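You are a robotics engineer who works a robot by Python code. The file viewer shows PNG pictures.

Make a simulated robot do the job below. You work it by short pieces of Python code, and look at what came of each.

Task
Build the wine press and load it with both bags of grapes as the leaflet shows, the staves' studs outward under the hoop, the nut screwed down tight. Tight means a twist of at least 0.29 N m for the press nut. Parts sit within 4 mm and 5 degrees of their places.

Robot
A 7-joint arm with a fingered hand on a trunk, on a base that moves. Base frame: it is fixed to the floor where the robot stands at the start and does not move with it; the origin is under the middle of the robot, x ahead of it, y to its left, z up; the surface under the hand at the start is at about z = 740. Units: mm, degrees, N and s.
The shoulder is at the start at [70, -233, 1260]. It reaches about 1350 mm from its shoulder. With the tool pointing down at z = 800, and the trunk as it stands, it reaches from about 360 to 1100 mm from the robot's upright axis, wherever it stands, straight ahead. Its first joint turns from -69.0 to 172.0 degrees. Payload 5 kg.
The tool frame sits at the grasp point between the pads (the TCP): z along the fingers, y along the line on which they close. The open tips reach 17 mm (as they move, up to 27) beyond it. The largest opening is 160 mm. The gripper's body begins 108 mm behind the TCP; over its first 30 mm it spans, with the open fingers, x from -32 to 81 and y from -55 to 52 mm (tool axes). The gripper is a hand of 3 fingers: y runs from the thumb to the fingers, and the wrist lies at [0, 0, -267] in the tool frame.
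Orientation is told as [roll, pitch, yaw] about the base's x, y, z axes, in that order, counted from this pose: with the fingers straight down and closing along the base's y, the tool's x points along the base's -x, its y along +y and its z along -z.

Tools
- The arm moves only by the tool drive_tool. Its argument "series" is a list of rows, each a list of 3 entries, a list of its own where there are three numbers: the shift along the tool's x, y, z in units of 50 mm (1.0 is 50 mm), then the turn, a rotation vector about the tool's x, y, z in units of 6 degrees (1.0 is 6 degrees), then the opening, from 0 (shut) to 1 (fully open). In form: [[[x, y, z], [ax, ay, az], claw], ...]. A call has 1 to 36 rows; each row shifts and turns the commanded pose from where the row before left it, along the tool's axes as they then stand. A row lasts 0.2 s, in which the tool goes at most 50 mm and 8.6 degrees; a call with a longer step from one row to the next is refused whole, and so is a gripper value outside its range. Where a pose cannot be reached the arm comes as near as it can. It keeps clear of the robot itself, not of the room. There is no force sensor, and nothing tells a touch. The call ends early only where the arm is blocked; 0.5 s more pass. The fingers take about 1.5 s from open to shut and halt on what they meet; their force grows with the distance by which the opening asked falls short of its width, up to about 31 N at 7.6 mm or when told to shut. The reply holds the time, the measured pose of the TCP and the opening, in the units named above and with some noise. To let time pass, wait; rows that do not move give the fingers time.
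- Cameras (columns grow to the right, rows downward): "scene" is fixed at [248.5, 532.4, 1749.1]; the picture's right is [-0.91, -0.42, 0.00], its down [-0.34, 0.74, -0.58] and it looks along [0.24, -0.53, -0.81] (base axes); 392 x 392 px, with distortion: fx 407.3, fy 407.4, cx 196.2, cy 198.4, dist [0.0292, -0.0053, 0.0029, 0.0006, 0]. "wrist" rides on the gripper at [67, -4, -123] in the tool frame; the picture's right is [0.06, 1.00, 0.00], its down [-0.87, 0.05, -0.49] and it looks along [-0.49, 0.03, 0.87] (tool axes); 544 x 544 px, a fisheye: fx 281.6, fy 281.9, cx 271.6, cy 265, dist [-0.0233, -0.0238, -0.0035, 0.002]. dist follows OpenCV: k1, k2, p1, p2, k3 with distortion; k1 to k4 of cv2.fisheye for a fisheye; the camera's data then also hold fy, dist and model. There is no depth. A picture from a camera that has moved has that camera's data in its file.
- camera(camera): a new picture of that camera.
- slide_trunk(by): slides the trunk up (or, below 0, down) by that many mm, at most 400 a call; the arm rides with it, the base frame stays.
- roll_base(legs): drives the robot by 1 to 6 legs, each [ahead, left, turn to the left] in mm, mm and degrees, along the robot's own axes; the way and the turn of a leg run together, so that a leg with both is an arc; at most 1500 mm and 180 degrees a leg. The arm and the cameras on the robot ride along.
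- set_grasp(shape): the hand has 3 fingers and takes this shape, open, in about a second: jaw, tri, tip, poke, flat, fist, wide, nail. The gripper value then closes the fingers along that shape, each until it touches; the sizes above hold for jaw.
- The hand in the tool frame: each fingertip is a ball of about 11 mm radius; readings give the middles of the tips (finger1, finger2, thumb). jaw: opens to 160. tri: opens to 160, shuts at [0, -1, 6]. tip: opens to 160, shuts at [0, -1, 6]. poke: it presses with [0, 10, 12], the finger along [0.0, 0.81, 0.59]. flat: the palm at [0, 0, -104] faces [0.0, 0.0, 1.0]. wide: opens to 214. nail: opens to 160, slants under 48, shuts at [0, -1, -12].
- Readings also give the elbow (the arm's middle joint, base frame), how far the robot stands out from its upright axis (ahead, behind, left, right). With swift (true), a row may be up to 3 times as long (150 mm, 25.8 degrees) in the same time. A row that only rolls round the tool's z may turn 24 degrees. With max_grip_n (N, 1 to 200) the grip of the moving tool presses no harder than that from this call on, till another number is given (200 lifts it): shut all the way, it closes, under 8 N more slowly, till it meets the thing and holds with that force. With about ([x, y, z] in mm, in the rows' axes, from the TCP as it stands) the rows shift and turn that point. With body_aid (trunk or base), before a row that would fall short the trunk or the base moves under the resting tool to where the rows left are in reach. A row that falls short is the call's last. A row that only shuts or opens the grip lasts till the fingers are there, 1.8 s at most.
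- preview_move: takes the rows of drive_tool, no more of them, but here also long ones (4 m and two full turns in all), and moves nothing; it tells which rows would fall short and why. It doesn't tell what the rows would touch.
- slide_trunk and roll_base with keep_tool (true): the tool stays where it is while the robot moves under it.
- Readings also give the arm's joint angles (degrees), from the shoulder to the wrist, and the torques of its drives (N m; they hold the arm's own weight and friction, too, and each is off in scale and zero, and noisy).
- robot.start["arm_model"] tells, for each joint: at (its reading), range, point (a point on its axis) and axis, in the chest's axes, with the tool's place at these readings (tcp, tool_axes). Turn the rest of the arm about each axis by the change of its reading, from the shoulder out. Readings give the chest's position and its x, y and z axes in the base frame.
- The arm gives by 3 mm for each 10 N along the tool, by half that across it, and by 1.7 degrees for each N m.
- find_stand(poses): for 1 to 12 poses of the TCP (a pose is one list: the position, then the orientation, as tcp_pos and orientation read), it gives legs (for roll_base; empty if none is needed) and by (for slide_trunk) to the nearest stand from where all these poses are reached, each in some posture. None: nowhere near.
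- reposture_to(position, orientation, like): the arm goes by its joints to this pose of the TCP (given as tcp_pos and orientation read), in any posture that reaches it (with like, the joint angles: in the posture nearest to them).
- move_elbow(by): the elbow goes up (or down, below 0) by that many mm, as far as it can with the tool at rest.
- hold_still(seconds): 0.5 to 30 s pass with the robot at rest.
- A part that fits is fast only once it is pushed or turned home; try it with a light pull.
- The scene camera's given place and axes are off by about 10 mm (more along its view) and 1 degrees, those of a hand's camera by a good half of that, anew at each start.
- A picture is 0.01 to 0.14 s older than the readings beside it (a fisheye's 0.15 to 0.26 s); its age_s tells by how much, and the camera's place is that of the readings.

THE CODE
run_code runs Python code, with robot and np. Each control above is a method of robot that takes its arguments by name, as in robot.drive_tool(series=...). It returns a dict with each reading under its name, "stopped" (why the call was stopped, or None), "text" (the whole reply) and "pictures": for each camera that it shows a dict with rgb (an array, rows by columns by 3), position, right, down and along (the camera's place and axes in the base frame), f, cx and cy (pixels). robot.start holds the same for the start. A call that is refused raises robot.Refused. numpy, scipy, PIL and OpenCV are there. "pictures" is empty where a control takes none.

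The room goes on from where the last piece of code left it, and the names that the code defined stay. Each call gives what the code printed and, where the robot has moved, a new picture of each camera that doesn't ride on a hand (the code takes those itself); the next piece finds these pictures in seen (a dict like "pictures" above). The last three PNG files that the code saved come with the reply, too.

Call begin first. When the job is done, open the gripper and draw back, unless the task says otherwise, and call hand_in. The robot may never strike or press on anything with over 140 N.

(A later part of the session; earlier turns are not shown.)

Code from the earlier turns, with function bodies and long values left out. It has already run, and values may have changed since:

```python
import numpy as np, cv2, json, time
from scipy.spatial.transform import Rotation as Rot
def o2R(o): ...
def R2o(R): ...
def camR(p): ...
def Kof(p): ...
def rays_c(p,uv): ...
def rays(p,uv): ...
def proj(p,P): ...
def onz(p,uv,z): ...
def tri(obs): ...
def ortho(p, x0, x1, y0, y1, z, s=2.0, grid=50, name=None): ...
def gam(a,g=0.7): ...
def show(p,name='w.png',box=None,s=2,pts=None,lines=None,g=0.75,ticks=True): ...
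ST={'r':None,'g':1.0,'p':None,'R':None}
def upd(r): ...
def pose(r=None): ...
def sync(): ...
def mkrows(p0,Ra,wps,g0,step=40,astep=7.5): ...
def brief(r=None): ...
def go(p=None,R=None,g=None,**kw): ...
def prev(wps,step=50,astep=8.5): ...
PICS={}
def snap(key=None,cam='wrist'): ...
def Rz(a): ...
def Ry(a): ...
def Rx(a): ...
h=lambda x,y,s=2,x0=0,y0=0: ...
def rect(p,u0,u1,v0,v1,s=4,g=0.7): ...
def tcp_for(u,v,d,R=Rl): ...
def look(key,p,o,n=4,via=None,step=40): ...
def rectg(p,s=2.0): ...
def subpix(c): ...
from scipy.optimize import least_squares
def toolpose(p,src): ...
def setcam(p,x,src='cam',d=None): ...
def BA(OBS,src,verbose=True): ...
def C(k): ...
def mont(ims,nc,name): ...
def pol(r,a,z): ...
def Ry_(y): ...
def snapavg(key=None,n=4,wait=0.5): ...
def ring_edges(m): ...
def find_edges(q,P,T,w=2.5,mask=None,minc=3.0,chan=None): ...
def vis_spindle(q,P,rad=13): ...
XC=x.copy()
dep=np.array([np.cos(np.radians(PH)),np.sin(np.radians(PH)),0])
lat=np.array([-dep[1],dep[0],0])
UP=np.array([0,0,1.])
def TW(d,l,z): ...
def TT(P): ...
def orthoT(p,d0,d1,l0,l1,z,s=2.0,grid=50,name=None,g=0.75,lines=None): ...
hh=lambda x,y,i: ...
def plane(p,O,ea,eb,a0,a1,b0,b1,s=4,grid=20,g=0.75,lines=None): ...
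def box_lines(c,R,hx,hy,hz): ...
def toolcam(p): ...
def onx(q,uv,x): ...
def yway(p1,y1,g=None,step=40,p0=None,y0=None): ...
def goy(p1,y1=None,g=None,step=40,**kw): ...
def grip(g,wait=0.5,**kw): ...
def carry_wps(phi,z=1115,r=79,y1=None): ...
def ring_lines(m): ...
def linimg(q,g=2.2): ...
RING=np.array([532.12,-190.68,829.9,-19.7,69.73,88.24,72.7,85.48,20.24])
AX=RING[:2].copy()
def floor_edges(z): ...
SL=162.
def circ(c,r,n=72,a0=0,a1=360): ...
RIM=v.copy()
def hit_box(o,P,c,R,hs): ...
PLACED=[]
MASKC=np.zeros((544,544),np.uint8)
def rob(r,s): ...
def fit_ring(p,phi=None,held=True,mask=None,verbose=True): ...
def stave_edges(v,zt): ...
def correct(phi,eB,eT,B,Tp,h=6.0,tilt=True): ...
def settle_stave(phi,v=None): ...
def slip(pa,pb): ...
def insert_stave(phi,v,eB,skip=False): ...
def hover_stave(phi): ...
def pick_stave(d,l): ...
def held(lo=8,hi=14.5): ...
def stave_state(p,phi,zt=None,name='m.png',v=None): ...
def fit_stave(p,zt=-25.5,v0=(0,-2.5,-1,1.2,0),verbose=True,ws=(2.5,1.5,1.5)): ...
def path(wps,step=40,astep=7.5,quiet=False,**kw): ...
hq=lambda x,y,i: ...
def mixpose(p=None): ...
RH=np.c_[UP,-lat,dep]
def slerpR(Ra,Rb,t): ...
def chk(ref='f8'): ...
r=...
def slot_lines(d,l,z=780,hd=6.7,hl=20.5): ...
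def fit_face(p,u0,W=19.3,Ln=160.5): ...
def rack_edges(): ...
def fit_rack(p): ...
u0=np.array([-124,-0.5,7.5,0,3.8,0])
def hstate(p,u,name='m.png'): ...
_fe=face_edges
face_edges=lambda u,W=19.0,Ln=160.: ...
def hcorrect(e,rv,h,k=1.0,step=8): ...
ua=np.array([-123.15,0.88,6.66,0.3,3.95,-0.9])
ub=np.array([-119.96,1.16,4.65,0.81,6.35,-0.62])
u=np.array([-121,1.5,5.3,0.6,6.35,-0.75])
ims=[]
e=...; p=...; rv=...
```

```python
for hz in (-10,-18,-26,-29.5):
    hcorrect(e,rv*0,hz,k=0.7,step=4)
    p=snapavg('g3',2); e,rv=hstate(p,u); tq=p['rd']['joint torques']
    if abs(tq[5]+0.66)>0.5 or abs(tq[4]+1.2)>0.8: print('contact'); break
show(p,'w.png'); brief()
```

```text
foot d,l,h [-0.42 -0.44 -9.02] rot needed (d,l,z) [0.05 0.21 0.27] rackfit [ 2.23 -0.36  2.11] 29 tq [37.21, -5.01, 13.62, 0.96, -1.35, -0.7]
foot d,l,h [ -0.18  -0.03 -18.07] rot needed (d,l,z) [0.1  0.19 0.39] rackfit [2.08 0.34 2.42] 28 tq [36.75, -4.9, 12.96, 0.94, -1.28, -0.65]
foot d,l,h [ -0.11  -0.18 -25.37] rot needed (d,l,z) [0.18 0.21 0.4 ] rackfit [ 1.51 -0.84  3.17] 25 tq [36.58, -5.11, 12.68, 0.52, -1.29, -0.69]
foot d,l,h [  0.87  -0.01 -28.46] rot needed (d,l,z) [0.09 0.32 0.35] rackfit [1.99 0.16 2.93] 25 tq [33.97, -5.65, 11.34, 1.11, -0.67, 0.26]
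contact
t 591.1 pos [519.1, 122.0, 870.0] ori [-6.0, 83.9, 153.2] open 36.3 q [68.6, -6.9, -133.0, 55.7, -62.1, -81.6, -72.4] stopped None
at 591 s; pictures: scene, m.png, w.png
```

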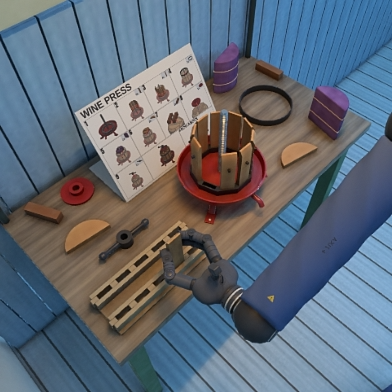

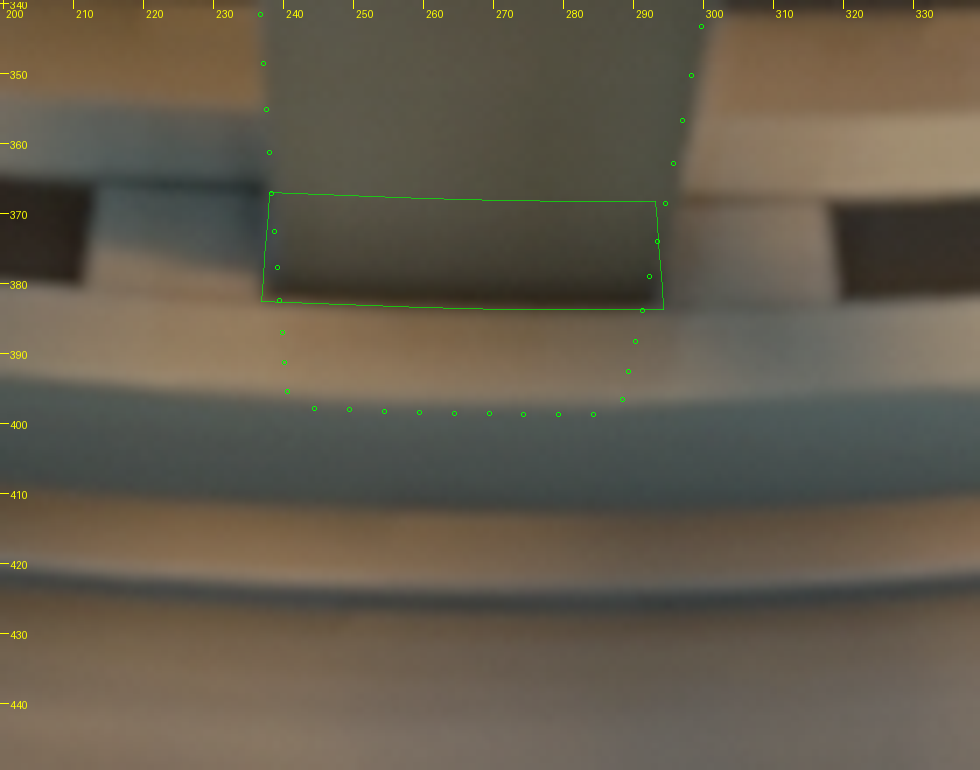

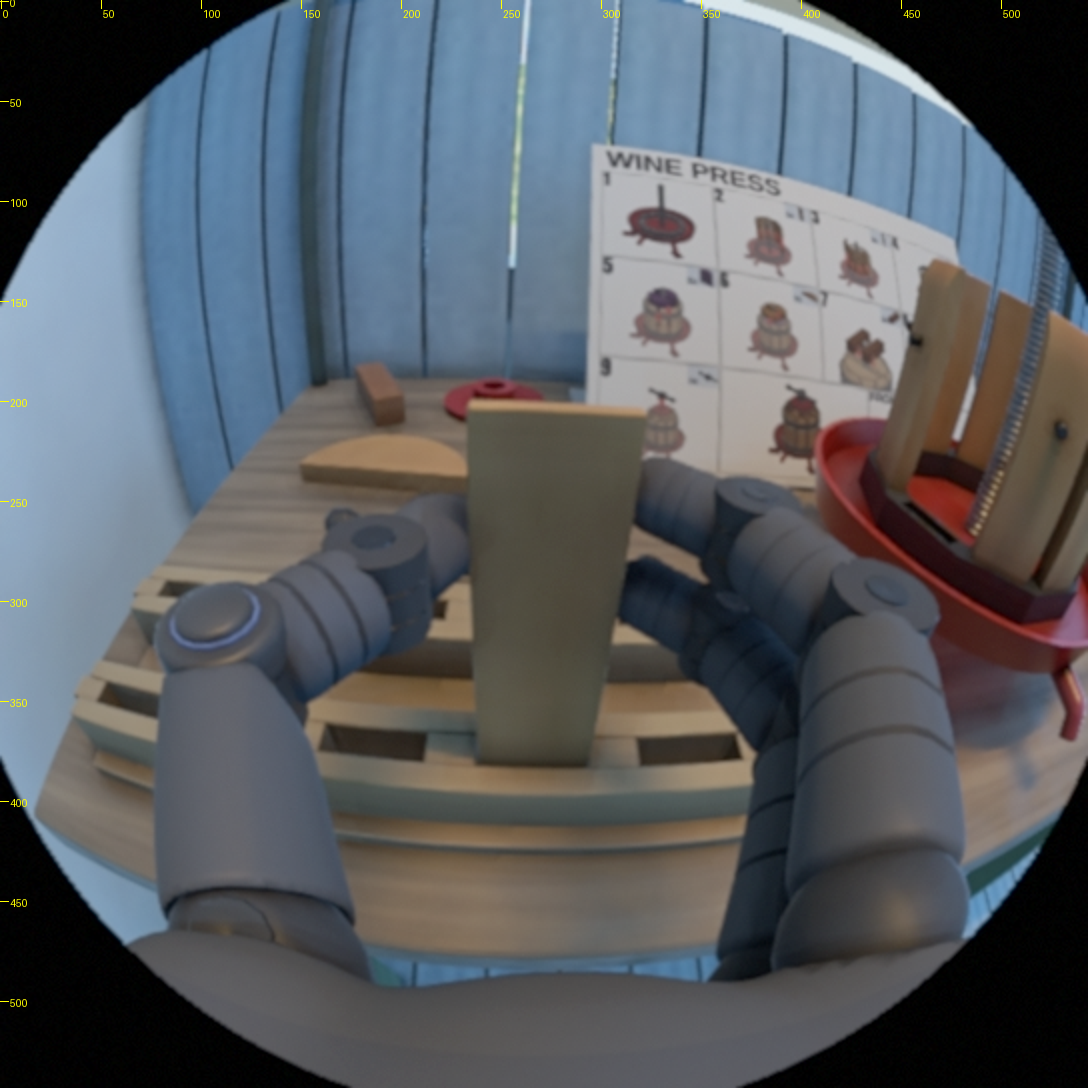

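```python
go(ST['p']+UP*0.7,quiet=True)
grip(0.4)
path([(ST['p']-dep*35+UP*10,None,None,10),(TW(-160,290,980),slerpR(Ry_(160.3),RH,.8),None,20),(TW(-220,270,1050),slerpR(Ry_(160.3),RH,.4)),(TW(-300,250,1100),Ry_(160.3))],astep=5); ST['yaw']=160.3
r=upd(robot.roll_base(legs=[[355,-84,0]])); print(r['text']); sync(); ST['yaw']=R2o(ST['R'])[2]; print(TT(ST['p']))
goy(TW(-118.4,290.5,960),70.3,g=0.2)
p=snapavg('pk0'); 
mont([orthoT(C(p),-145,-90,250,330,912,s=8,grid=10),show(C(p),None,box=(200,140,350,300),s=2.75,lines=box_lines(TW(-118.4,290.5,831),Ry_(70.3),19.2,5.6,81))],2,'m.png')
```

```text
open 63.6 [[14.8, 41.3, 5.3], [-14.4, 42.0, 6.3], [-0.9, -43.9, 5.2]] None
STOPPED t: 598.1
tcp_pos: [404.7, 144.0, 1057.4]
orientation: [0.5, 31.3, 160.7]
opening: 63.6
shape: jaw
fingertips: [[14.8, 41.3, 5.3], [-14.4, 42.0, 6.3], [-0.9, -43.9, 5.2]]
joint angles: [28.2, -10.7, -15.3, 95.5, -66.6, -112.7, -172.6]
joint torques: [27.57, -11.69, -0.9, 13.75, 0.85, 0.37, -0.55]
elbow: [-83.9, -8.1, 1046.4]
out of reach, approached as far as the arm can: row 20 (row 20: the arm would meet the robot's body; short by 12.0 mm and 4.0 degrees)
joints allow a turn about the tool's z of: [360.0, 0.0]
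trunk travel left (down, up): [-906.0, 34.0]
robot x, y, heading: [-445.3, 113.7, -0.2]
stands out: [886.0, 280.0, 280.0, 316.0]
chest position: [-439.7, 111.0, 1516.5]
chest axes: [[1.0, -0.0043, -0.004], [0.0043, 1.0, 0.0011], [0.004, -0.0012, 1.0]]
Traceback (most recent call last):
  File "code84", line 4, in <module>
    path([(ST['p']-dep*35+UP*10,None,None,10),(TW(-160,290,980),slerpR(Ry_(160.3),RH,.8),None,20),(TW(-220,270,1050),slerpR(Ry_(160.3),RH,.4)),(TW(-300,250,1100),Ry_(160.3))],astep=5); ST['yaw']=160.3
    ~~~~^^^^^^^^^^^^^^^^^^^^^^^^^^^^^^^^^^^^^^^^^^^^^^^^^^^^^^^^^^^^^^^^^^^^^^^^^^^^^^^^^^^^^^^^^^^^^^^^^^^^^^^^^^^^^^^^^^^^^^^^^^^^^^^^^^^^^^^^^^^^^^^^^^^^^^^^^^^^^^^^^^^^^^^^^^^^^^^
  File "code68", line 7, in path
    print('STOPPED',r['text']); sync(); ST['g']=g; raise RuntimeError('stopped')
                                                   ^^^^^^^^^^^^^^^^^^^^^^^^^^^^^
RuntimeError: stopped
at 598 s; pictures: scene
```

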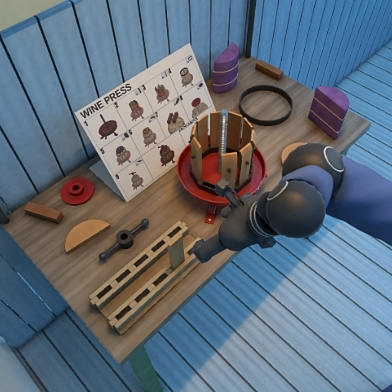

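```python
tp=TW(-300,250,1150)
r=upd(robot.reposture_to(position=[float(a) for a in tp],orientation=[0,0,100],like=[105,8,-120,100,-60,10,0])); print(r['text']); sync(); ST['yaw']=R2o(ST['R'])[2]
```

```text
t: 606.2
tcp_pos: [334.9, 145.0, 1151.5]
orientation: [-0.1, -0.1, 100.0]
opening: 63.7
shape: jaw
fingertips: [[14.8, 41.3, 5.3], [-14.4, 42.0, 6.3], [-0.9, -43.9, 5.2]]
joint angles: [109.7, 12.3, -119.7, 95.0, -63.1, 16.8, -18.6]
joint torques: [36.93, 0.88, 21.55, -1.74, -0.06, 0.55, -0.5]
elbow: [152.4, -206.6, 1680.6]
trunk travel left (down, up): [-906.0, 34.0]
robot x, y, heading: [-445.3, 113.7, -0.3]
stands out: [870.0, 280.0, 280.0, 412.0]
chest position: [-438.1, 110.6, 1513.3]
chest axes: [[1.0, -0.0044, -0.0052], [0.0044, 1.0, 0.0022], [0.0052, -0.0022, 1.0]]
at 606 s; pictures: scene
```

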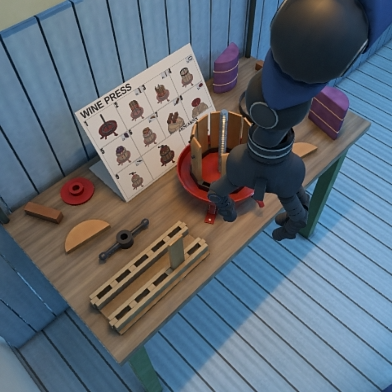

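```python
r=upd(robot.roll_base(legs=[[355,-84,0]])); brief(); print(r['robot x, y, heading']); sync(); ST['yaw']=R2o(ST['R'])[2]; print(TT(ST['p']))
goy(TW(-118.4,290.5,1050),70.3,g=0.2); goy(TW(-118.4,290.5,955))
p=snapavg('pk0'); 
mont([orthoT(C(p),-145,-90,250,330,912,s=8,grid=10),show(C(p),None,box=(200,140,350,300),s=2.75,lines=box_lines(TW(-118.4,290.5,831),Ry_(70.3),19.2,5.6,81))],2,'m.png')
```

```text
t 609.5 pos [688.6, 56.0, 1152.2] ori [-0.1, -0.2, 99.7] open 63.7 q [109.8, 12.3, -119.6, 95.2, -63.2, 16.8, -18.4] stopped None
[-89.4, 29.9, -0.3]
[  64.17  284.99 1152.2 ]
at [ 519.5  121.4 1045.6] err [ 0.92 -1.33 -4.4 ] aerr [ 0.09 -0.03  0.  ] open 32.1 q [100.0, 8.5, -115.3, 110.2, -64.4, 1.1, 28.9]
at [519.2 120.8 953.9] err [ 0.62 -1.93 -1.1 ] aerr [-0.19  0.07  0.  ] open 32.1 q [92.7, 7.0, -119.6, 105.3, -61.1, -5.0, 25.5]
at 613 s; pictures: scene, m.png
```

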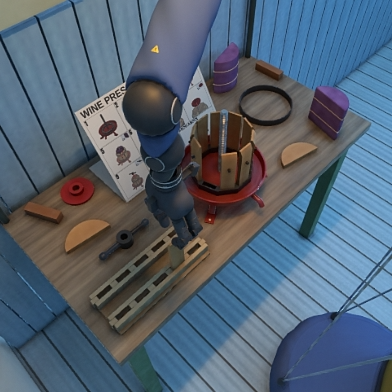

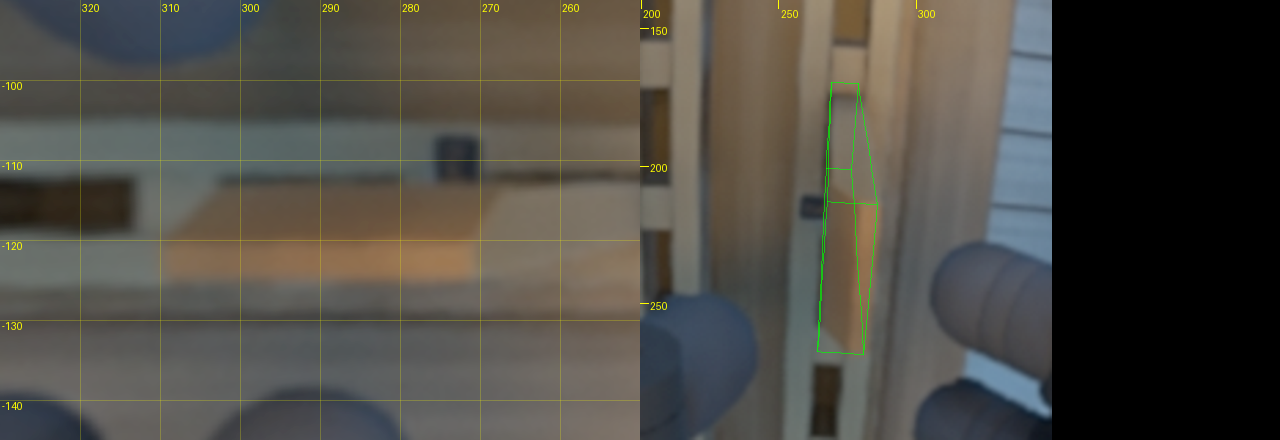

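```python
def held(lo=8,hi=14.5):
    o=ST['r']['opening']; assert lo<o<hi,('opening',o,ST['r']['fingertips'])
d,l=-120.2,291.3
goy(TW(d,l,886),step=16)
p=snapavg('pk',2); t,R=mixpose(p); print(TT(t)); I1=show(C(p),None,box=(200,140,350,370),s=3)
grip(14/160); grip(9/160); grip(5.5/160); held()
go(TW(d,l,930),step=6,quiet=True); held(); p=snapavg('pk2',2); print(ST['r']['opening'],ST['r']['fingertips'])
mont([I1,show(p,None,box=(200,140,350,370),s=3)],2,'w.png')
```

```text
at [516.5 125.  884.1] err [-0.65  0.91 -1.9 ] aerr [ 0.06 -0.13 -0.  ] open 32.1 q [87.0, 5.5, -122.5, 100.2, -58.1, -8.8, 22.3]
[-120.24  291.22  884.17]
open 14.1 [[14.9, 17.7, 6.3], [-14.6, 18.2, 6.8], [0.3, -19.1, 4.6]] None
open 10.8 [[14.3, 14.2, 6.0], [-14.2, 15.1, 5.8], [0.1, -16.2, 4.3]] None
open 9.5 [[14.3, 14.2, 6.0], [-15.2, 13.6, 6.5], [0.2, -14.8, 3.1]] None
9.4 [[14.3, 14.2, 6.0], [-15.2, 13.6, 6.5], [0.2, -14.8, 3.1]]
at 622 s; pictures: scene, w.png
```

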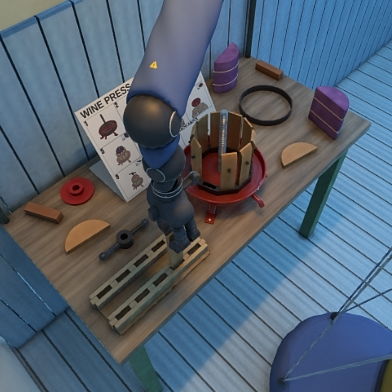

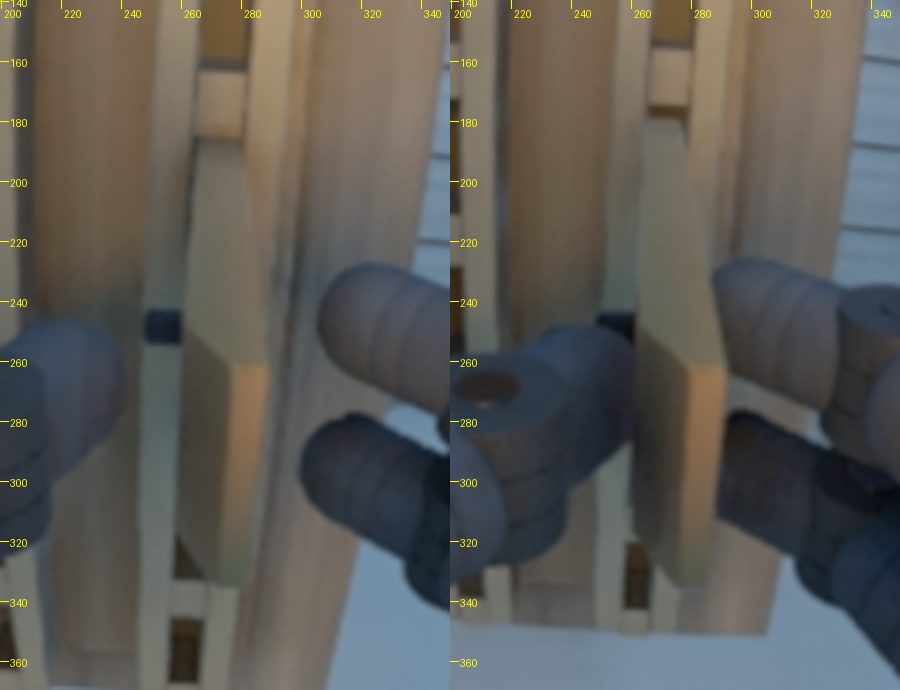

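```python
phi=88.3; ZT=-28.0
p=ST['p'].copy()
path([([p[0],p[1],1122],None,None,20)],quiet=True); held(); 
goy(pol(79,phi,1122),178.3,step=15,astep=4); held(); print(ST['r']['fingertips'])
p=snapavg('h0'); v=fit_stave(p,zt=ZT,v0=(0.5,-2,1.2,1,0),ws=(3,2,1.5))
show(toolcam(p),'w.png',box=(230,160,320,350),s=6,pts=stave_edges(v,ZT)[0])
```

```text
at [ 536.2 -112.3 1121.4] err [ 1.74 -0.59 -0.6 ] aerr [0.1 0.1 0.1] open 9.4 q [113.8, 30.3, -126.5, 122.4, -59.5, 5.0, -91.9]
[[14.3, 14.2, 6.0], [-15.2, 13.6, 6.5], [0.2, -14.8, 3.1]]
stave xb,yb,xt,yt,yaw [ 0.86 -2.75  1.32  1.15 -1.11] res [(8, 1.22), (9, -0.21), (4, -0.02), (3, 0.01), (18, 0.02)]
at 631 s; pictures: scene, w.png
```

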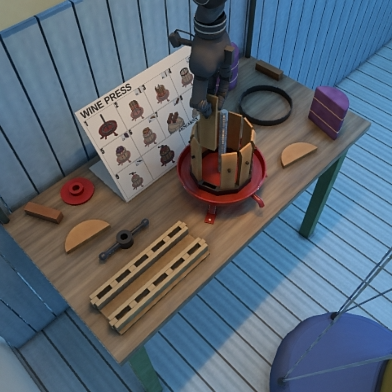

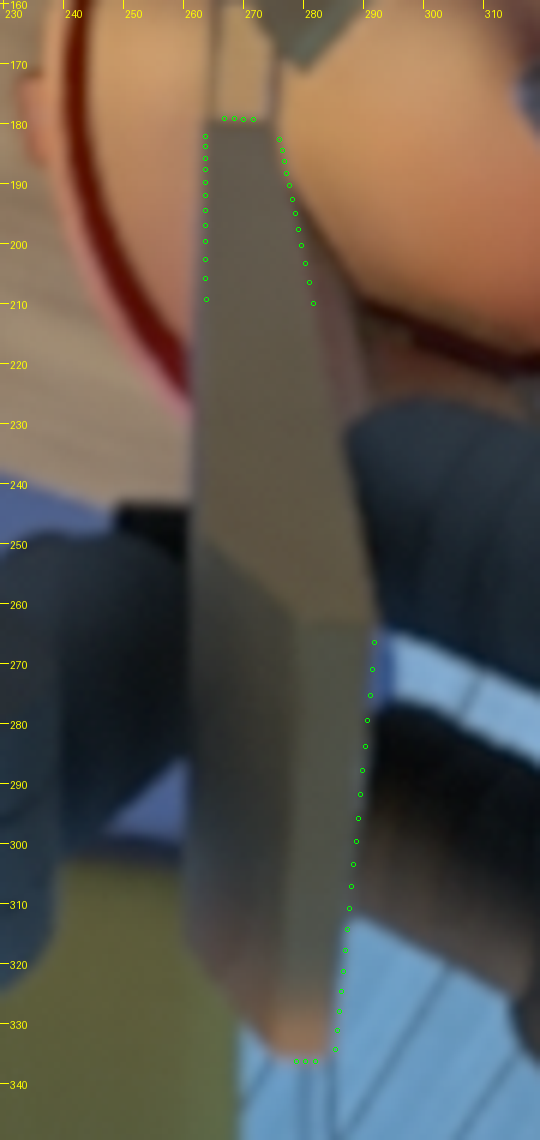

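```python
v,eB,eT,B,Tp=stave_state(p,phi,v=v,name=None)
assert abs(eB[0])<6 and abs(eB[1])<5
correct(phi,eB,eT,B,Tp,eB[2]-1)
go(ST['p']-UP*(eB[2]-40),step=12,quiet=True)
p=snapavg('h1'); v=fit_stave(p,zt=ZT,v0=v); v,eB,eT,B,Tp=stave_state(p,phi,v=v)
I1=show(p,None,box=(245,150,305,227),s=9)
correct(phi,eB,eT,B,Tp,12)
p=snapavg('h2'); fit_stave(p,zt=ZT,v0=v); v,eB,eT,B,Tp=stave_state(p,phi,v=v)
mont([I1,show(p,None,box=(245,150,305,227),s=9)],2,'w.png')
```

```text
foot rad,tan,h [  0.93  -0.6  155.87] top [  -2.98   -1.5  1147.77] yaw 1.02 true-cmd [ 0.06 -1.72 -2.23]
stave xb,yb,xt,yt,yaw [ 0.74 -3.2   1.35  1.21 -0.92] res [(8, 0.8), (8, -0.14), (4, -0.01), (3, -0.04), (19, 0.1)]
foot rad,tan,h [ 2.05 -2.15 38.73] top [   1.13   -1.8  1030.69] yaw 0.3 true-cmd [ 1.93 -0.56 -2.42]
stave xb,yb,xt,yt,yaw [ 0.58 -4.89  1.39  1.22 -0.74] res [(9, -0.12), (8, 0.71), (3, 0.02), (3, 0.06), (19, -0.02)]
foot rad,tan,h [-1.94  3.28 11.7 ] top [  -0.63    2.63 1003.66] yaw 0.26 true-cmd [-0.86 -1.34 -2.7 ]
at 636 s; pictures: scene, m.png, w.png
```

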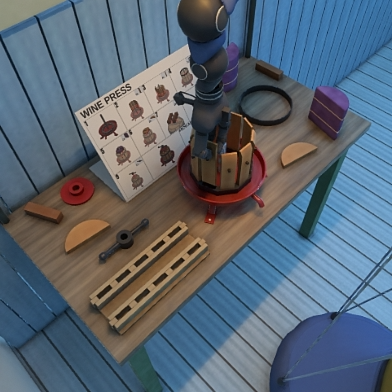

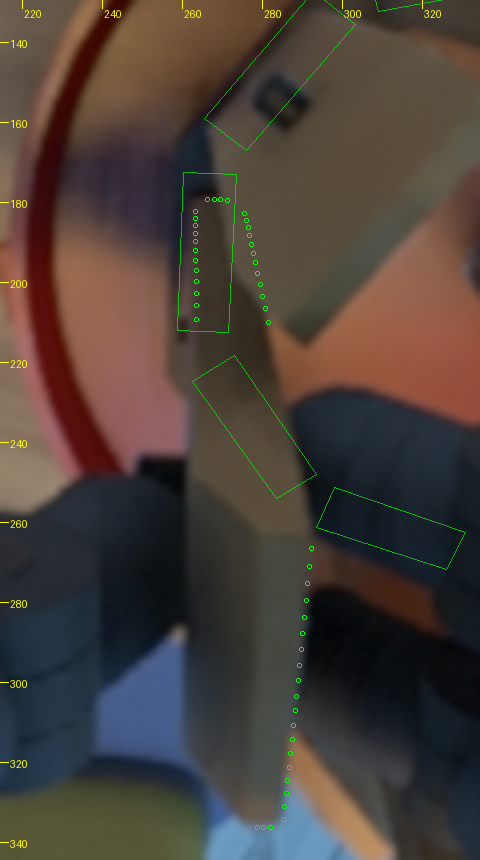

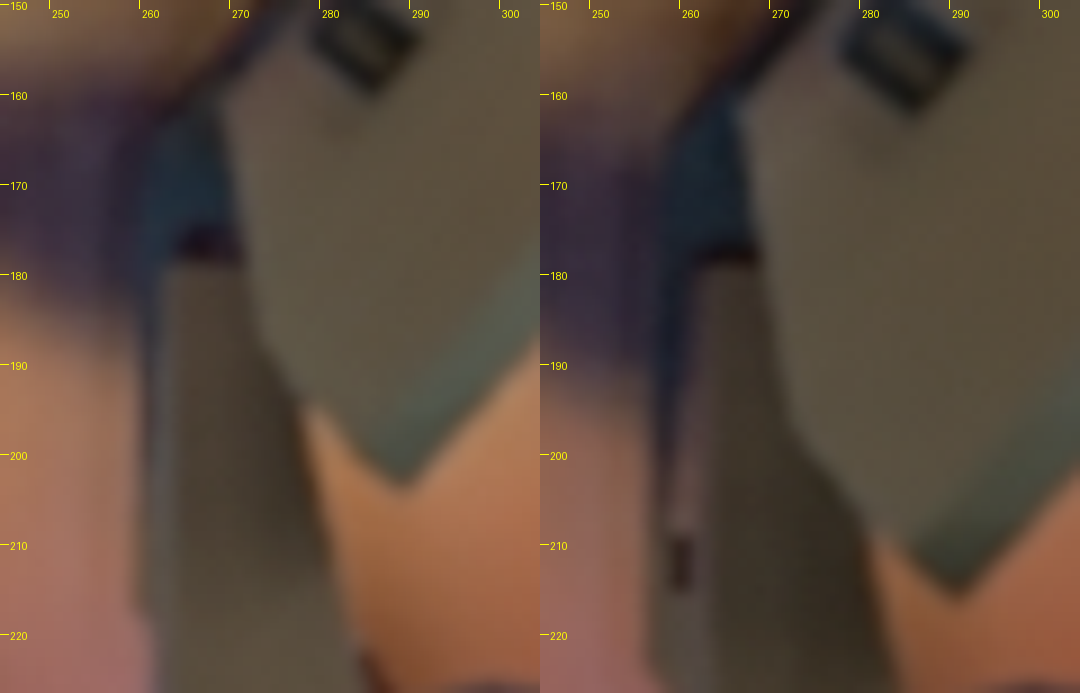

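```python
n_=pol(1,phi,0)-pol(0,phi,0); t_=np.cross(UP,n_); c_=pol(0,phi,829.9)
def slot_fit(p,init,name='m.png'):
    # init: rough pixel of the slot's outer near corner
    L=linimg(p); ch=100*(L[...,0]-L[...,1])/(L[...,0]+L[...,1]+5)
    cn=c_+85.48*n_-20.24*t_
    d=np.zeros(6); s=least_squares(lambda u:np.r_[proj(setcam(p,XC,'mix',np.r_[u,0,0,0]),cn)[0]-init,u[2]],d[:3]); d[:3]=s.x
    P=[c_+r*n_-20.24*t_ for r in (83,82,81,80)]+[c_+88.24*n_+s*t_ for s in np.linspace(-24,24,9)]+[c_+85.48*n_+s*t_ for s in np.linspace(-18,18,7)]
    T=[n_]*4+[t_]*16; P=np.array(P); T=np.array(T); wt=np.r_[[2]*4,[1]*9,[.6]*7]
    Pr,Tr=circ([*AX,RIM[1]],RIM[0],120)
    for w in (1.5,1.2):
        q=setcam(p,XC,'mix',d); e,n,ok,g=find_edges(q,P,T,w,None,1.0,chan=L)
        e2,n2,ok2,g2=find_edges(q,Pr,Tr,2,MASKC,2,chan=ch)
        for a in PLACED: ok2&=~hit_box(q['position'],Pr,pol(79,a,889),Rz(a),np.array([9,23,84.]))
        def f(u):
            q=setcam(p,XC,'mix',u); return np.r_[(rob(np.sum((proj(q,P)-e)*n,1),.4)*wt)[ok],rob(np.sum((proj(q,Pr)-e2)*n2,1),.5)[ok2]*0.25,u[:2]/3*0.4,u[2]/1*0.4,u[3:]/0.1*0.4]
        d=least_squares(f,d).x
    t,R=toolpose(p,'mix'); t=t+d[:3]; R=Rot.from_rotvec(d[3:],degrees=True).as_matrix()@R; q=setcam(p,XC,'mix',d)
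    B=t+R@np.array([v[0],v[1],ZT+SL]); Tp=t+R@np.array([v[2],v[3],ZT]); c=pol(79.1,phi,829.9)
    eB=np.array([(B-c)@n_,(B-c)@t_,B[2]-c[2]]); eT=np.array([(Tp-c)@n_,(Tp-c)@t_,Tp[2]])
    print('foot',eB,'top',eT,'d',d[:3],ok.sum(),ok2.sum(),'corner',proj(q,cn)[0],'tq',p['rd']['joint torques'][:6])
    show(q,name,box=(240,155,300,230),s=12,lines=ring_lines(RING),pts=t+stave_edges(v,ZT)[0]@R.T)
    return eB,eT,B,Tp,proj(q,cn)[0]
eB,eT,B,Tp,cpx=slot_fit(PICS['h1'],(263,174.5),'w.png')
eB,eT,B,Tp,cpx=slot_fit(p,(260.5,176))
```

```text
foot [ 0.58 -3.13 39.12] top [  -0.28   -2.76 1031.08] d [ 0.76 -1.5   0.06] 15 35 corner [263.04 174.24] tq [32.97, -1.32, 20.23, 3.5, -0.28, 0.44]
foot [-1.99 -0.3  12.03] top [  -0.71   -0.86 1003.99] d [ 1.22 -1.77  0.18] 15 30 corner [260.23 176.15] tq [32.61, -1.56, 19.98, 3.61, -0.39, 0.53]
at 636 s; pictures: w.png, m.png
```

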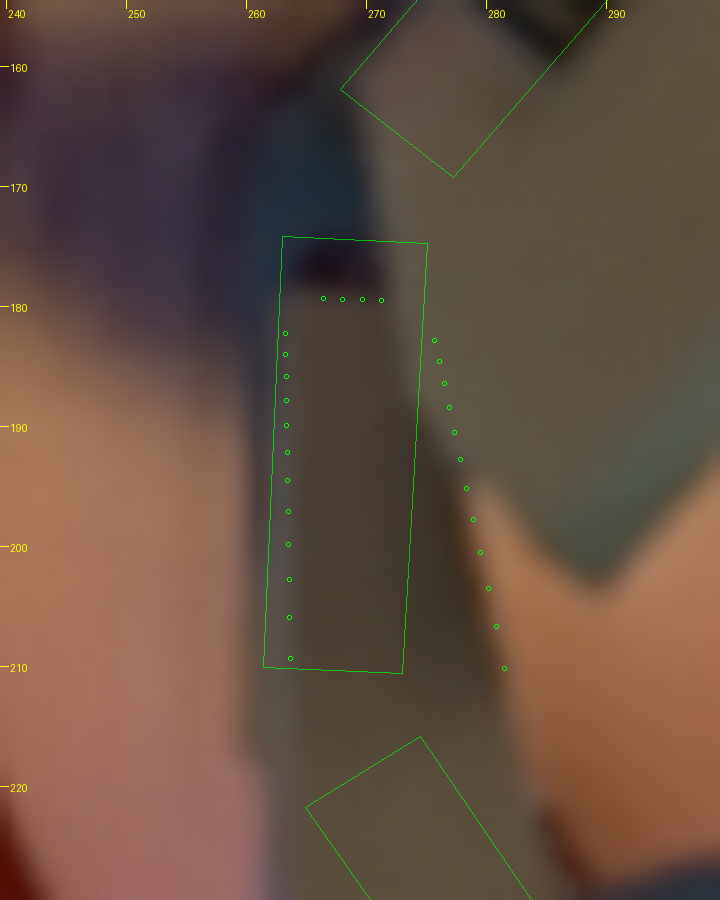

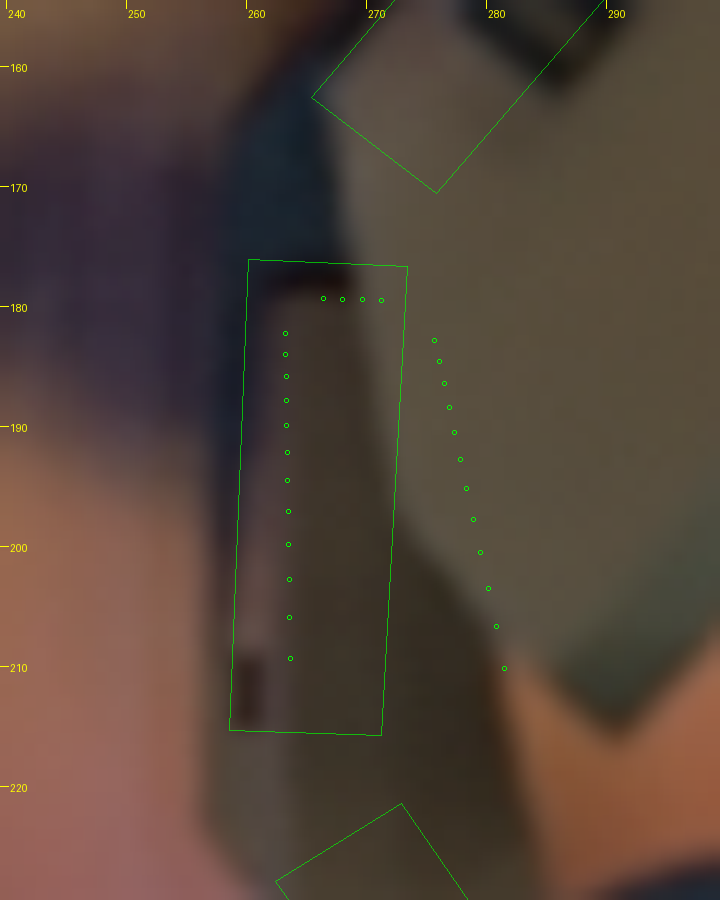

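```python
v[1]=-2.95
eB,eT,B,Tp,cpx=slot_fit(p,cpx,None)
for i in range(3):
    correct(phi,eB*[.9,.9,1],eT,B,Tp,3.5,False)
    p=snapavg('i1'); eB,eT,B,Tp,cpx=slot_fit(p,(262.4,177.3))
    if abs(eB[0])<0.35 and abs(eB[1])<0.5: break
show(p,'w.png',box=(245,160,285,225),s=14)
```

```text
foot [-2.21 -0.36 11.98] top [  -0.68   -0.93 1003.92] d [ 1.29 -1.74  0.12] 14 34 corner [260.26 176.23] tq [32.61, -1.56, 19.98, 3.61, -0.39, 0.53]
foot [-0.6   0.47  4.23] top [  0.95  -0.27 996.17] d [ 0.54 -2.36  0.09] 15 36 corner [262.03 176.96] tq [33.28, -1.03, 20.01, 3.68, -0.48, 0.44]
foot [-0.03  0.37  4.32] top [  1.23  -0.35 996.27] d [ 0.61 -1.94  0.1 ] 14 35 corner [262.67 177.06] tq [32.89, -1.24, 19.8, 3.56, -0.38, 0.47]
at 638 s; pictures: scene, m.png, w.png
```

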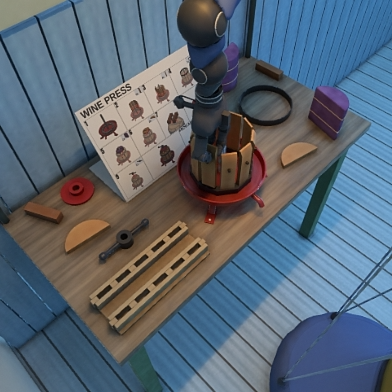

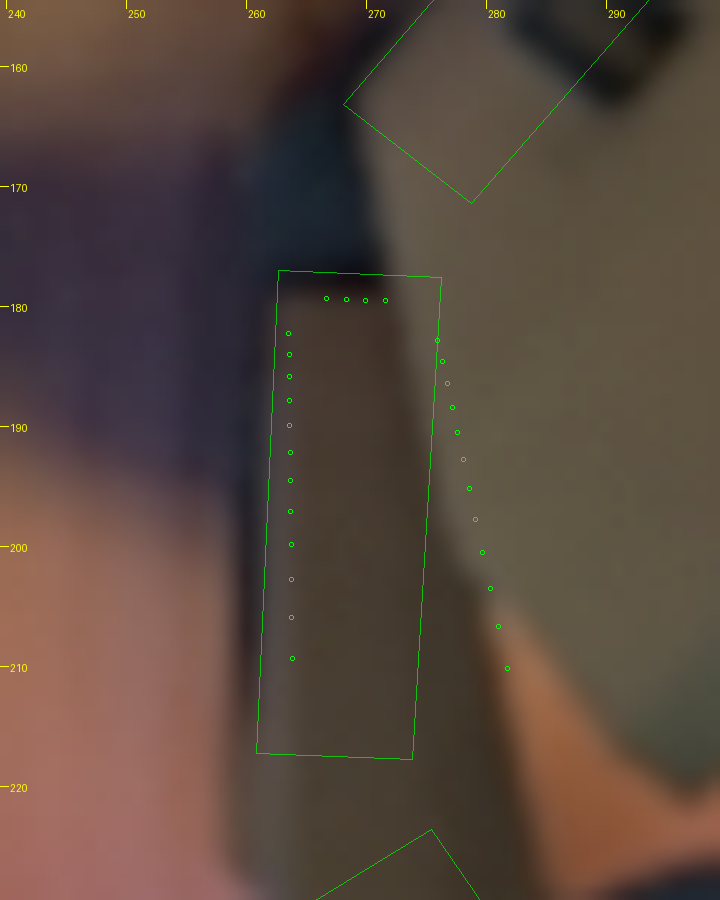

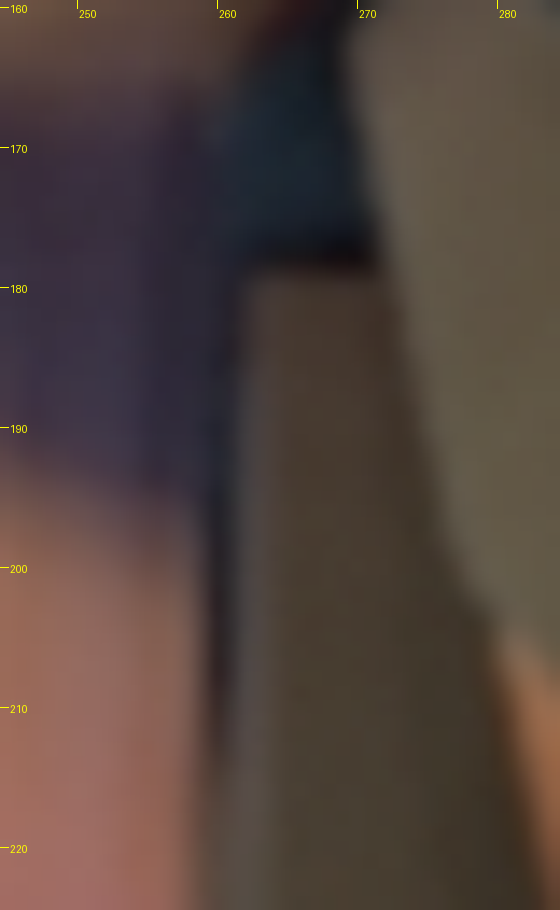

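```python
ref=p; t0=np.array(p['rd']['joint torques'])
for hz in (-3,-8,-15,-21,-23):
    correct(phi,eB*[.6,.6,1],eT,B,Tp,hz,False)
    p=snapavg('i5',3); eB,eT,B,Tp,cpx=slot_fit(p,(262.5+0.02*hz,178-0.22*hz)); dt=np.array(p['rd']['joint torques'])-t0; s=slip(ref,p); print('   ',dt[:4],s)
    if dt[0]<-1.5 or np.abs(s[:2]).max()>1.5: print('contact'); break
```

```text
foot [ 0.51 -0.82 -5.21] top [  1.86  -1.3  986.74] d [ 1.94 -2.16 -0.14] 18 40 corner [263.27 180.34] tq [32.89, -1.02, 20.08, 3.92, -0.27, 0.47]
    [0.   0.22 0.28 0.36] [-0.46  0.45  0.99]
foot [-0.13 -0.47 -7.45] top [  1.19  -0.88 984.5 ] d [ 1.8  -1.44 -0.25] 20 43 corner [262.59 180.43] tq [33.11, -0.7, 19.58, 4.06, -0.33, 0.51]
    [ 0.22  0.54 -0.22  0.5 ] [0.19 0.68 0.97]
foot [  0.02   0.01 -14.21] top [  1.25  -0.62 977.73] d [ 1.67 -2.23 -0.15] 18 38 corner [262.83 181.48] tq [33.47, -0.71, 19.96, 3.8, -0.35, 0.54]
    [0.58 0.53 0.16 0.24] [0.73 4.07 0.94]
contact
at 642 s; pictures: scene, m.png
```

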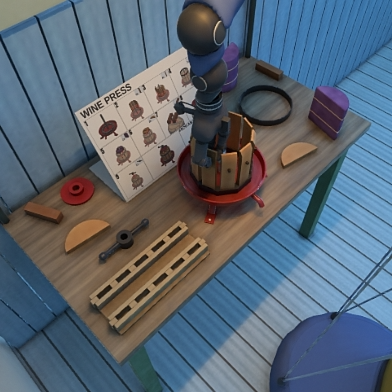

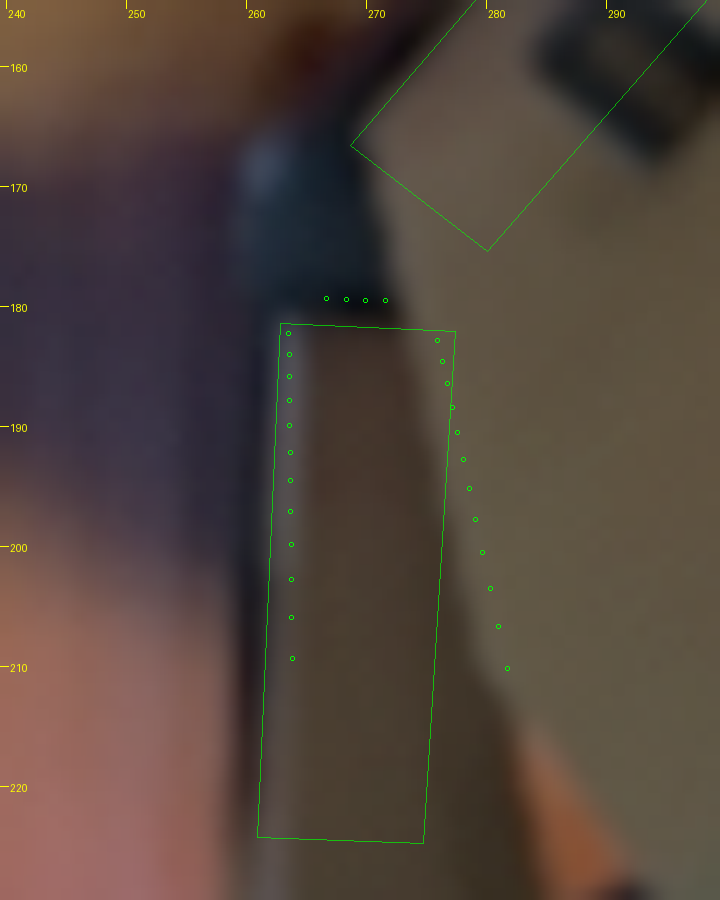

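```python
mont([show(q,None,box=(240,230,310,345),s=8) for q in (ref,p)],2,'w.png')
```

```text
at 642 s; pictures: w.png
```

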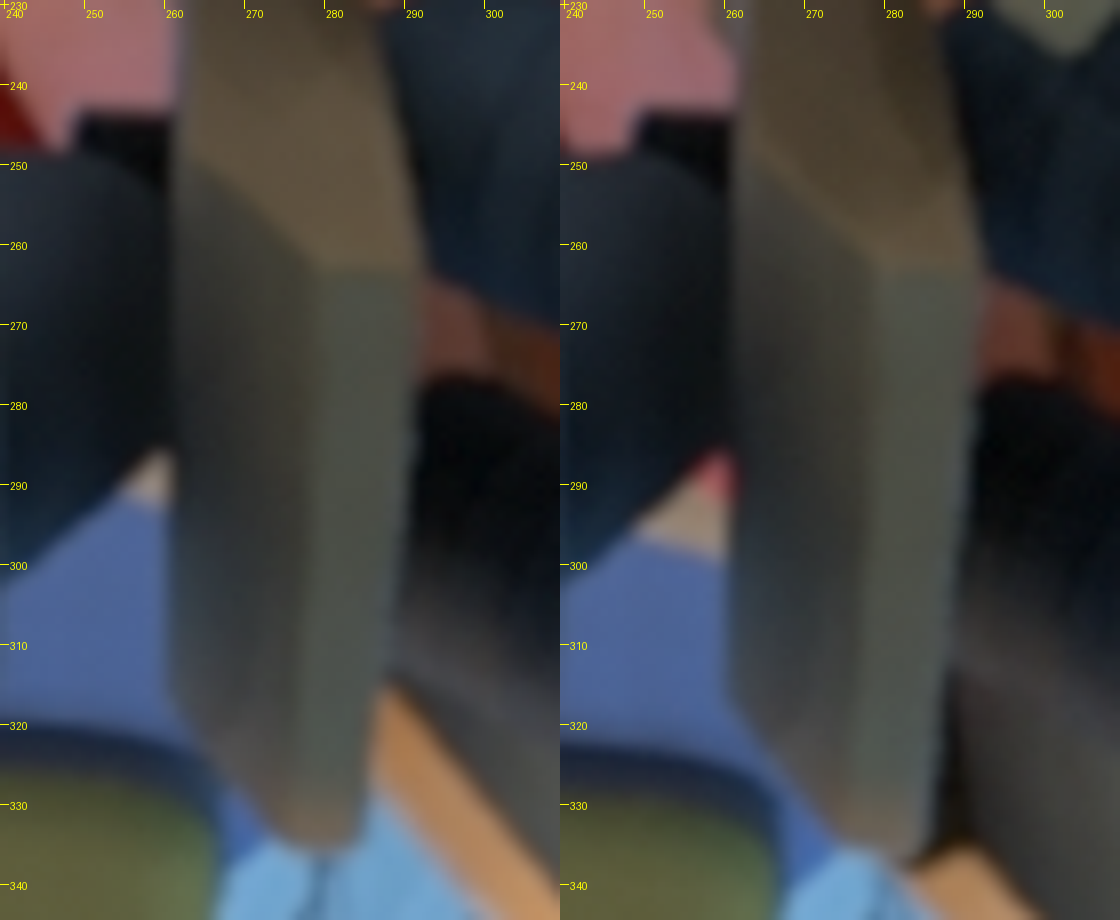

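```python
for hz in (-21,-23,-24.5):
    correct(phi,eB*[.6,.6,1],eT,B,Tp,hz,False)
    p=snapavg('i5',3); eB,eT,B,Tp,cpx=slot_fit(p,(262.5,178-0.24*hz),None); dt=np.array(p['rd']['joint torques'])-t0; print('   ',dt[:4])
    if dt[0]<-1.2: print('contact'); break
grip(0.15); goy(pol(79,phi,1010),step=15,quiet=True); PLACED.append(phi); goy(pol(79,phi,1085),step=25,g=0.15)
goy(TW(60,0,1085),-19.7,g=1.0); snapavg('k1')
goy(TW(0,70,1085),70.3); snapavg('k2')
def stave_tops(): return sum([[[q[:2] for q in TT([pol(0,0,970)+Rz(a)@[r,s,0] for r,s in ((73.5,-19.3),(73.5,19.3),(78,19.3),(78,-19.3),(73.5,-19.3))])]] for a in PLACED],[])
mont([orthoT(C(k),-110,110,-110,110,970,s=3.6,grid=20,lines=stave_tops()) for k in ('k1','k2')],2,'m.png')
```

```text
foot [  0.59  -0.67 -22.73] top [  1.96  -1.18 969.22] d [ 2.09 -2.62 -0.47] 19 40 corner [263.54 184.32] tq [33.15, -0.96, 19.89, 4.1, -0.27, 0.5]
    [0.26 0.28 0.09 0.54]
foot [  0.24  -0.52 -23.18] top [  1.53  -0.98 968.77] d [ 1.39 -1.87 -0.44] 20 42 corner [263.13 184.24] tq [33.01, -0.99, 19.75, 3.97, -0.39, 0.51]
    [ 0.12  0.25 -0.05  0.41]
foot [  0.42  -0.38 -23.75] top [  1.82  -0.87 968.19] d [ 3.33 -1.87 -0.4 ] 19 42 corner [263.37 184.24] tq [33.07, -0.79, 19.71, 4.07, -0.32, 0.49]
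    [ 0.18  0.45 -0.09  0.51]
open 23.9 [[15.0, 21.6, 5.5], [-14.7, 22.1, 6.6], [-0.1, -24.0, 4.7]] None
at [ 536.9 -112.3 1082.7] err [ 2.44 -0.59 -2.3 ] aerr [-0.  -0.  -0.2] open 23.9 q [105.6, 32.4, -120.9, 120.7, -64.4, 0.2, -93.8]
at [ 591.6 -209.5 1083. ] err [ 2.99  1.41 -2.  ] aerr [-0.44  0.26  0.2 ] open 159.4 q [100.8, 42.5, -114.2, 113.9, -71.9, 0.3, 88.8]
at [ 556.5 -124.6 1083.9] err [ 0.78  0.18 -1.1 ] aerr [-0.57  0.2   0.4 ] open 159.4 q [103.5, 34.0, -117.8, 118.0, -67.7, 0.6, 10.3]
at 659 s; pictures: scene, m.png
```

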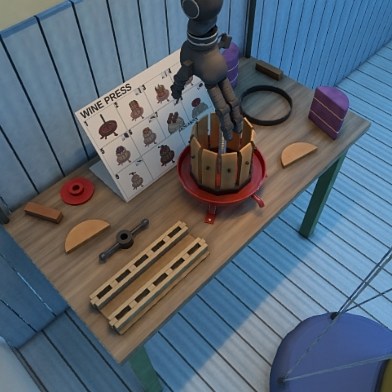

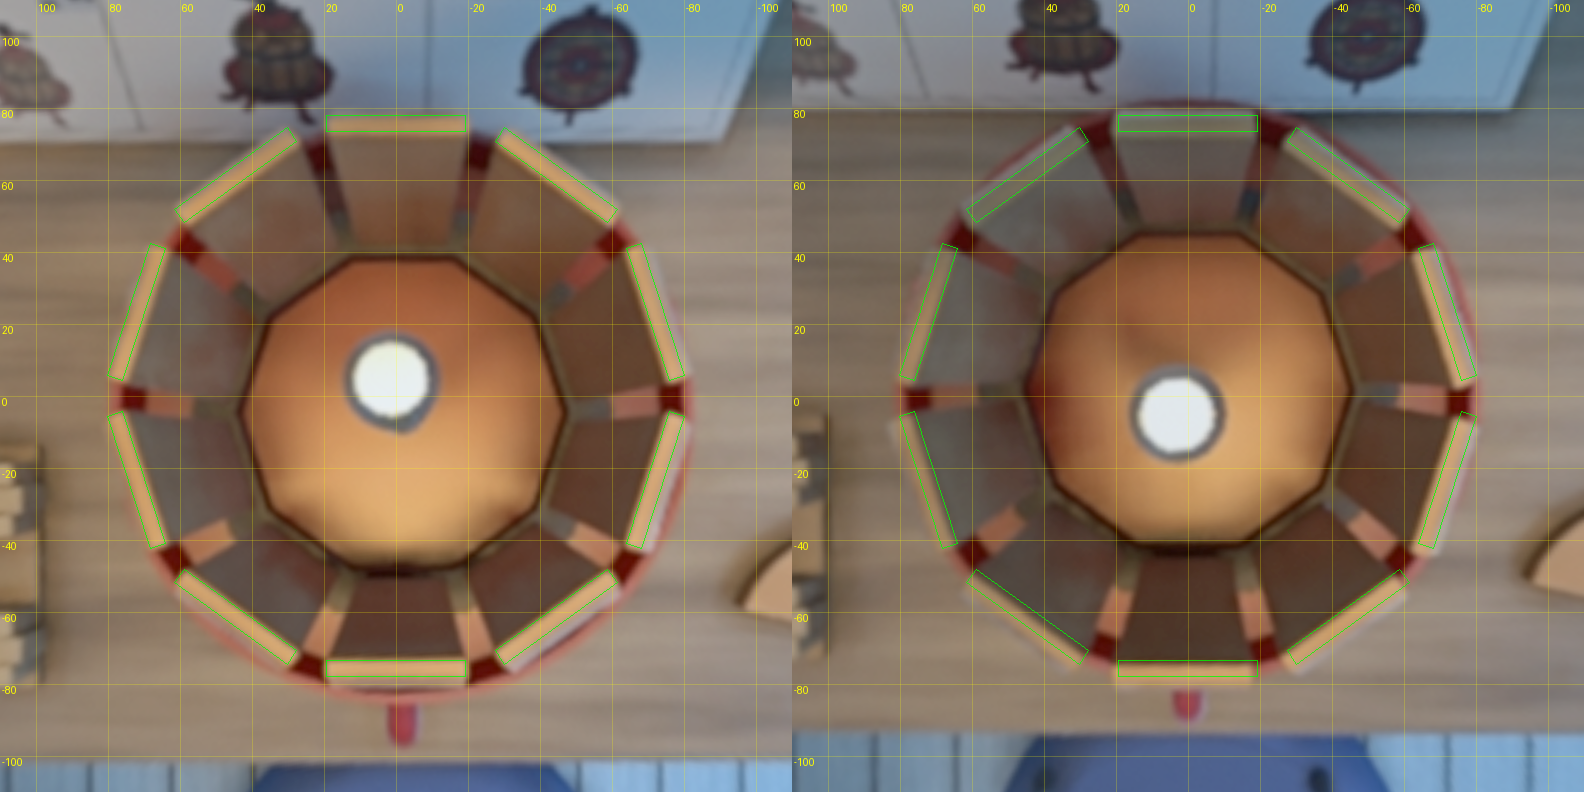

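```python
goy(TW(100,-150,1085),30); goy(TW(190,-370,1010),-19.7); snapavg('o1')
goy(TW(130,-330,900),-19.7); snapavg('o2'); print(TT(ST['r']['elbow']))
goy(TW(110,-340,900),70.3); snapavg('o3')
mont([show(C(k),None,s=1.5) for k in ('o1','o2','o3')]+[orthoT(C('o1'),20,224,-475,-271,762,s=4,grid=20)],2,'m.png')
```

```text
at [ 579.9 -365.7 1086.4] err [ 4.2  -0.09  1.4 ] aerr [0.35 0.2  0.1 ] open 159.4 q [107.3, 55.9, -122.4, 113.1, -69.8, 2.0, 24.2]
at [ 591.9 -602.3 1009.8] err [ 5.63  0.77 -0.2 ] aerr [-0.15  0.16  0.2 ] open 159.4 q [97.8, 67.8, -120.6, 93.5, -66.7, 1.1, 44.3]
at [ 547.7 -544.9  901.7] err [4.43 0.29 1.7 ] aerr [-0.25  0.19  0.2 ] open 159.4 q [91.0, 66.0, -123.8, 98.7, -57.7, -4.7, 50.3]
[-106.37 -590.86 1497.4 ]
at [ 525.1 -548.6  900.6] err [ 4.03 -0.74  0.6 ] aerr [-0.16  0.16  0.4 ] open 159.4 q [93.9, 68.4, -126.0, 102.0, -58.1, -5.3, -39.4]
at 669 s; pictures: scene, m.png
```

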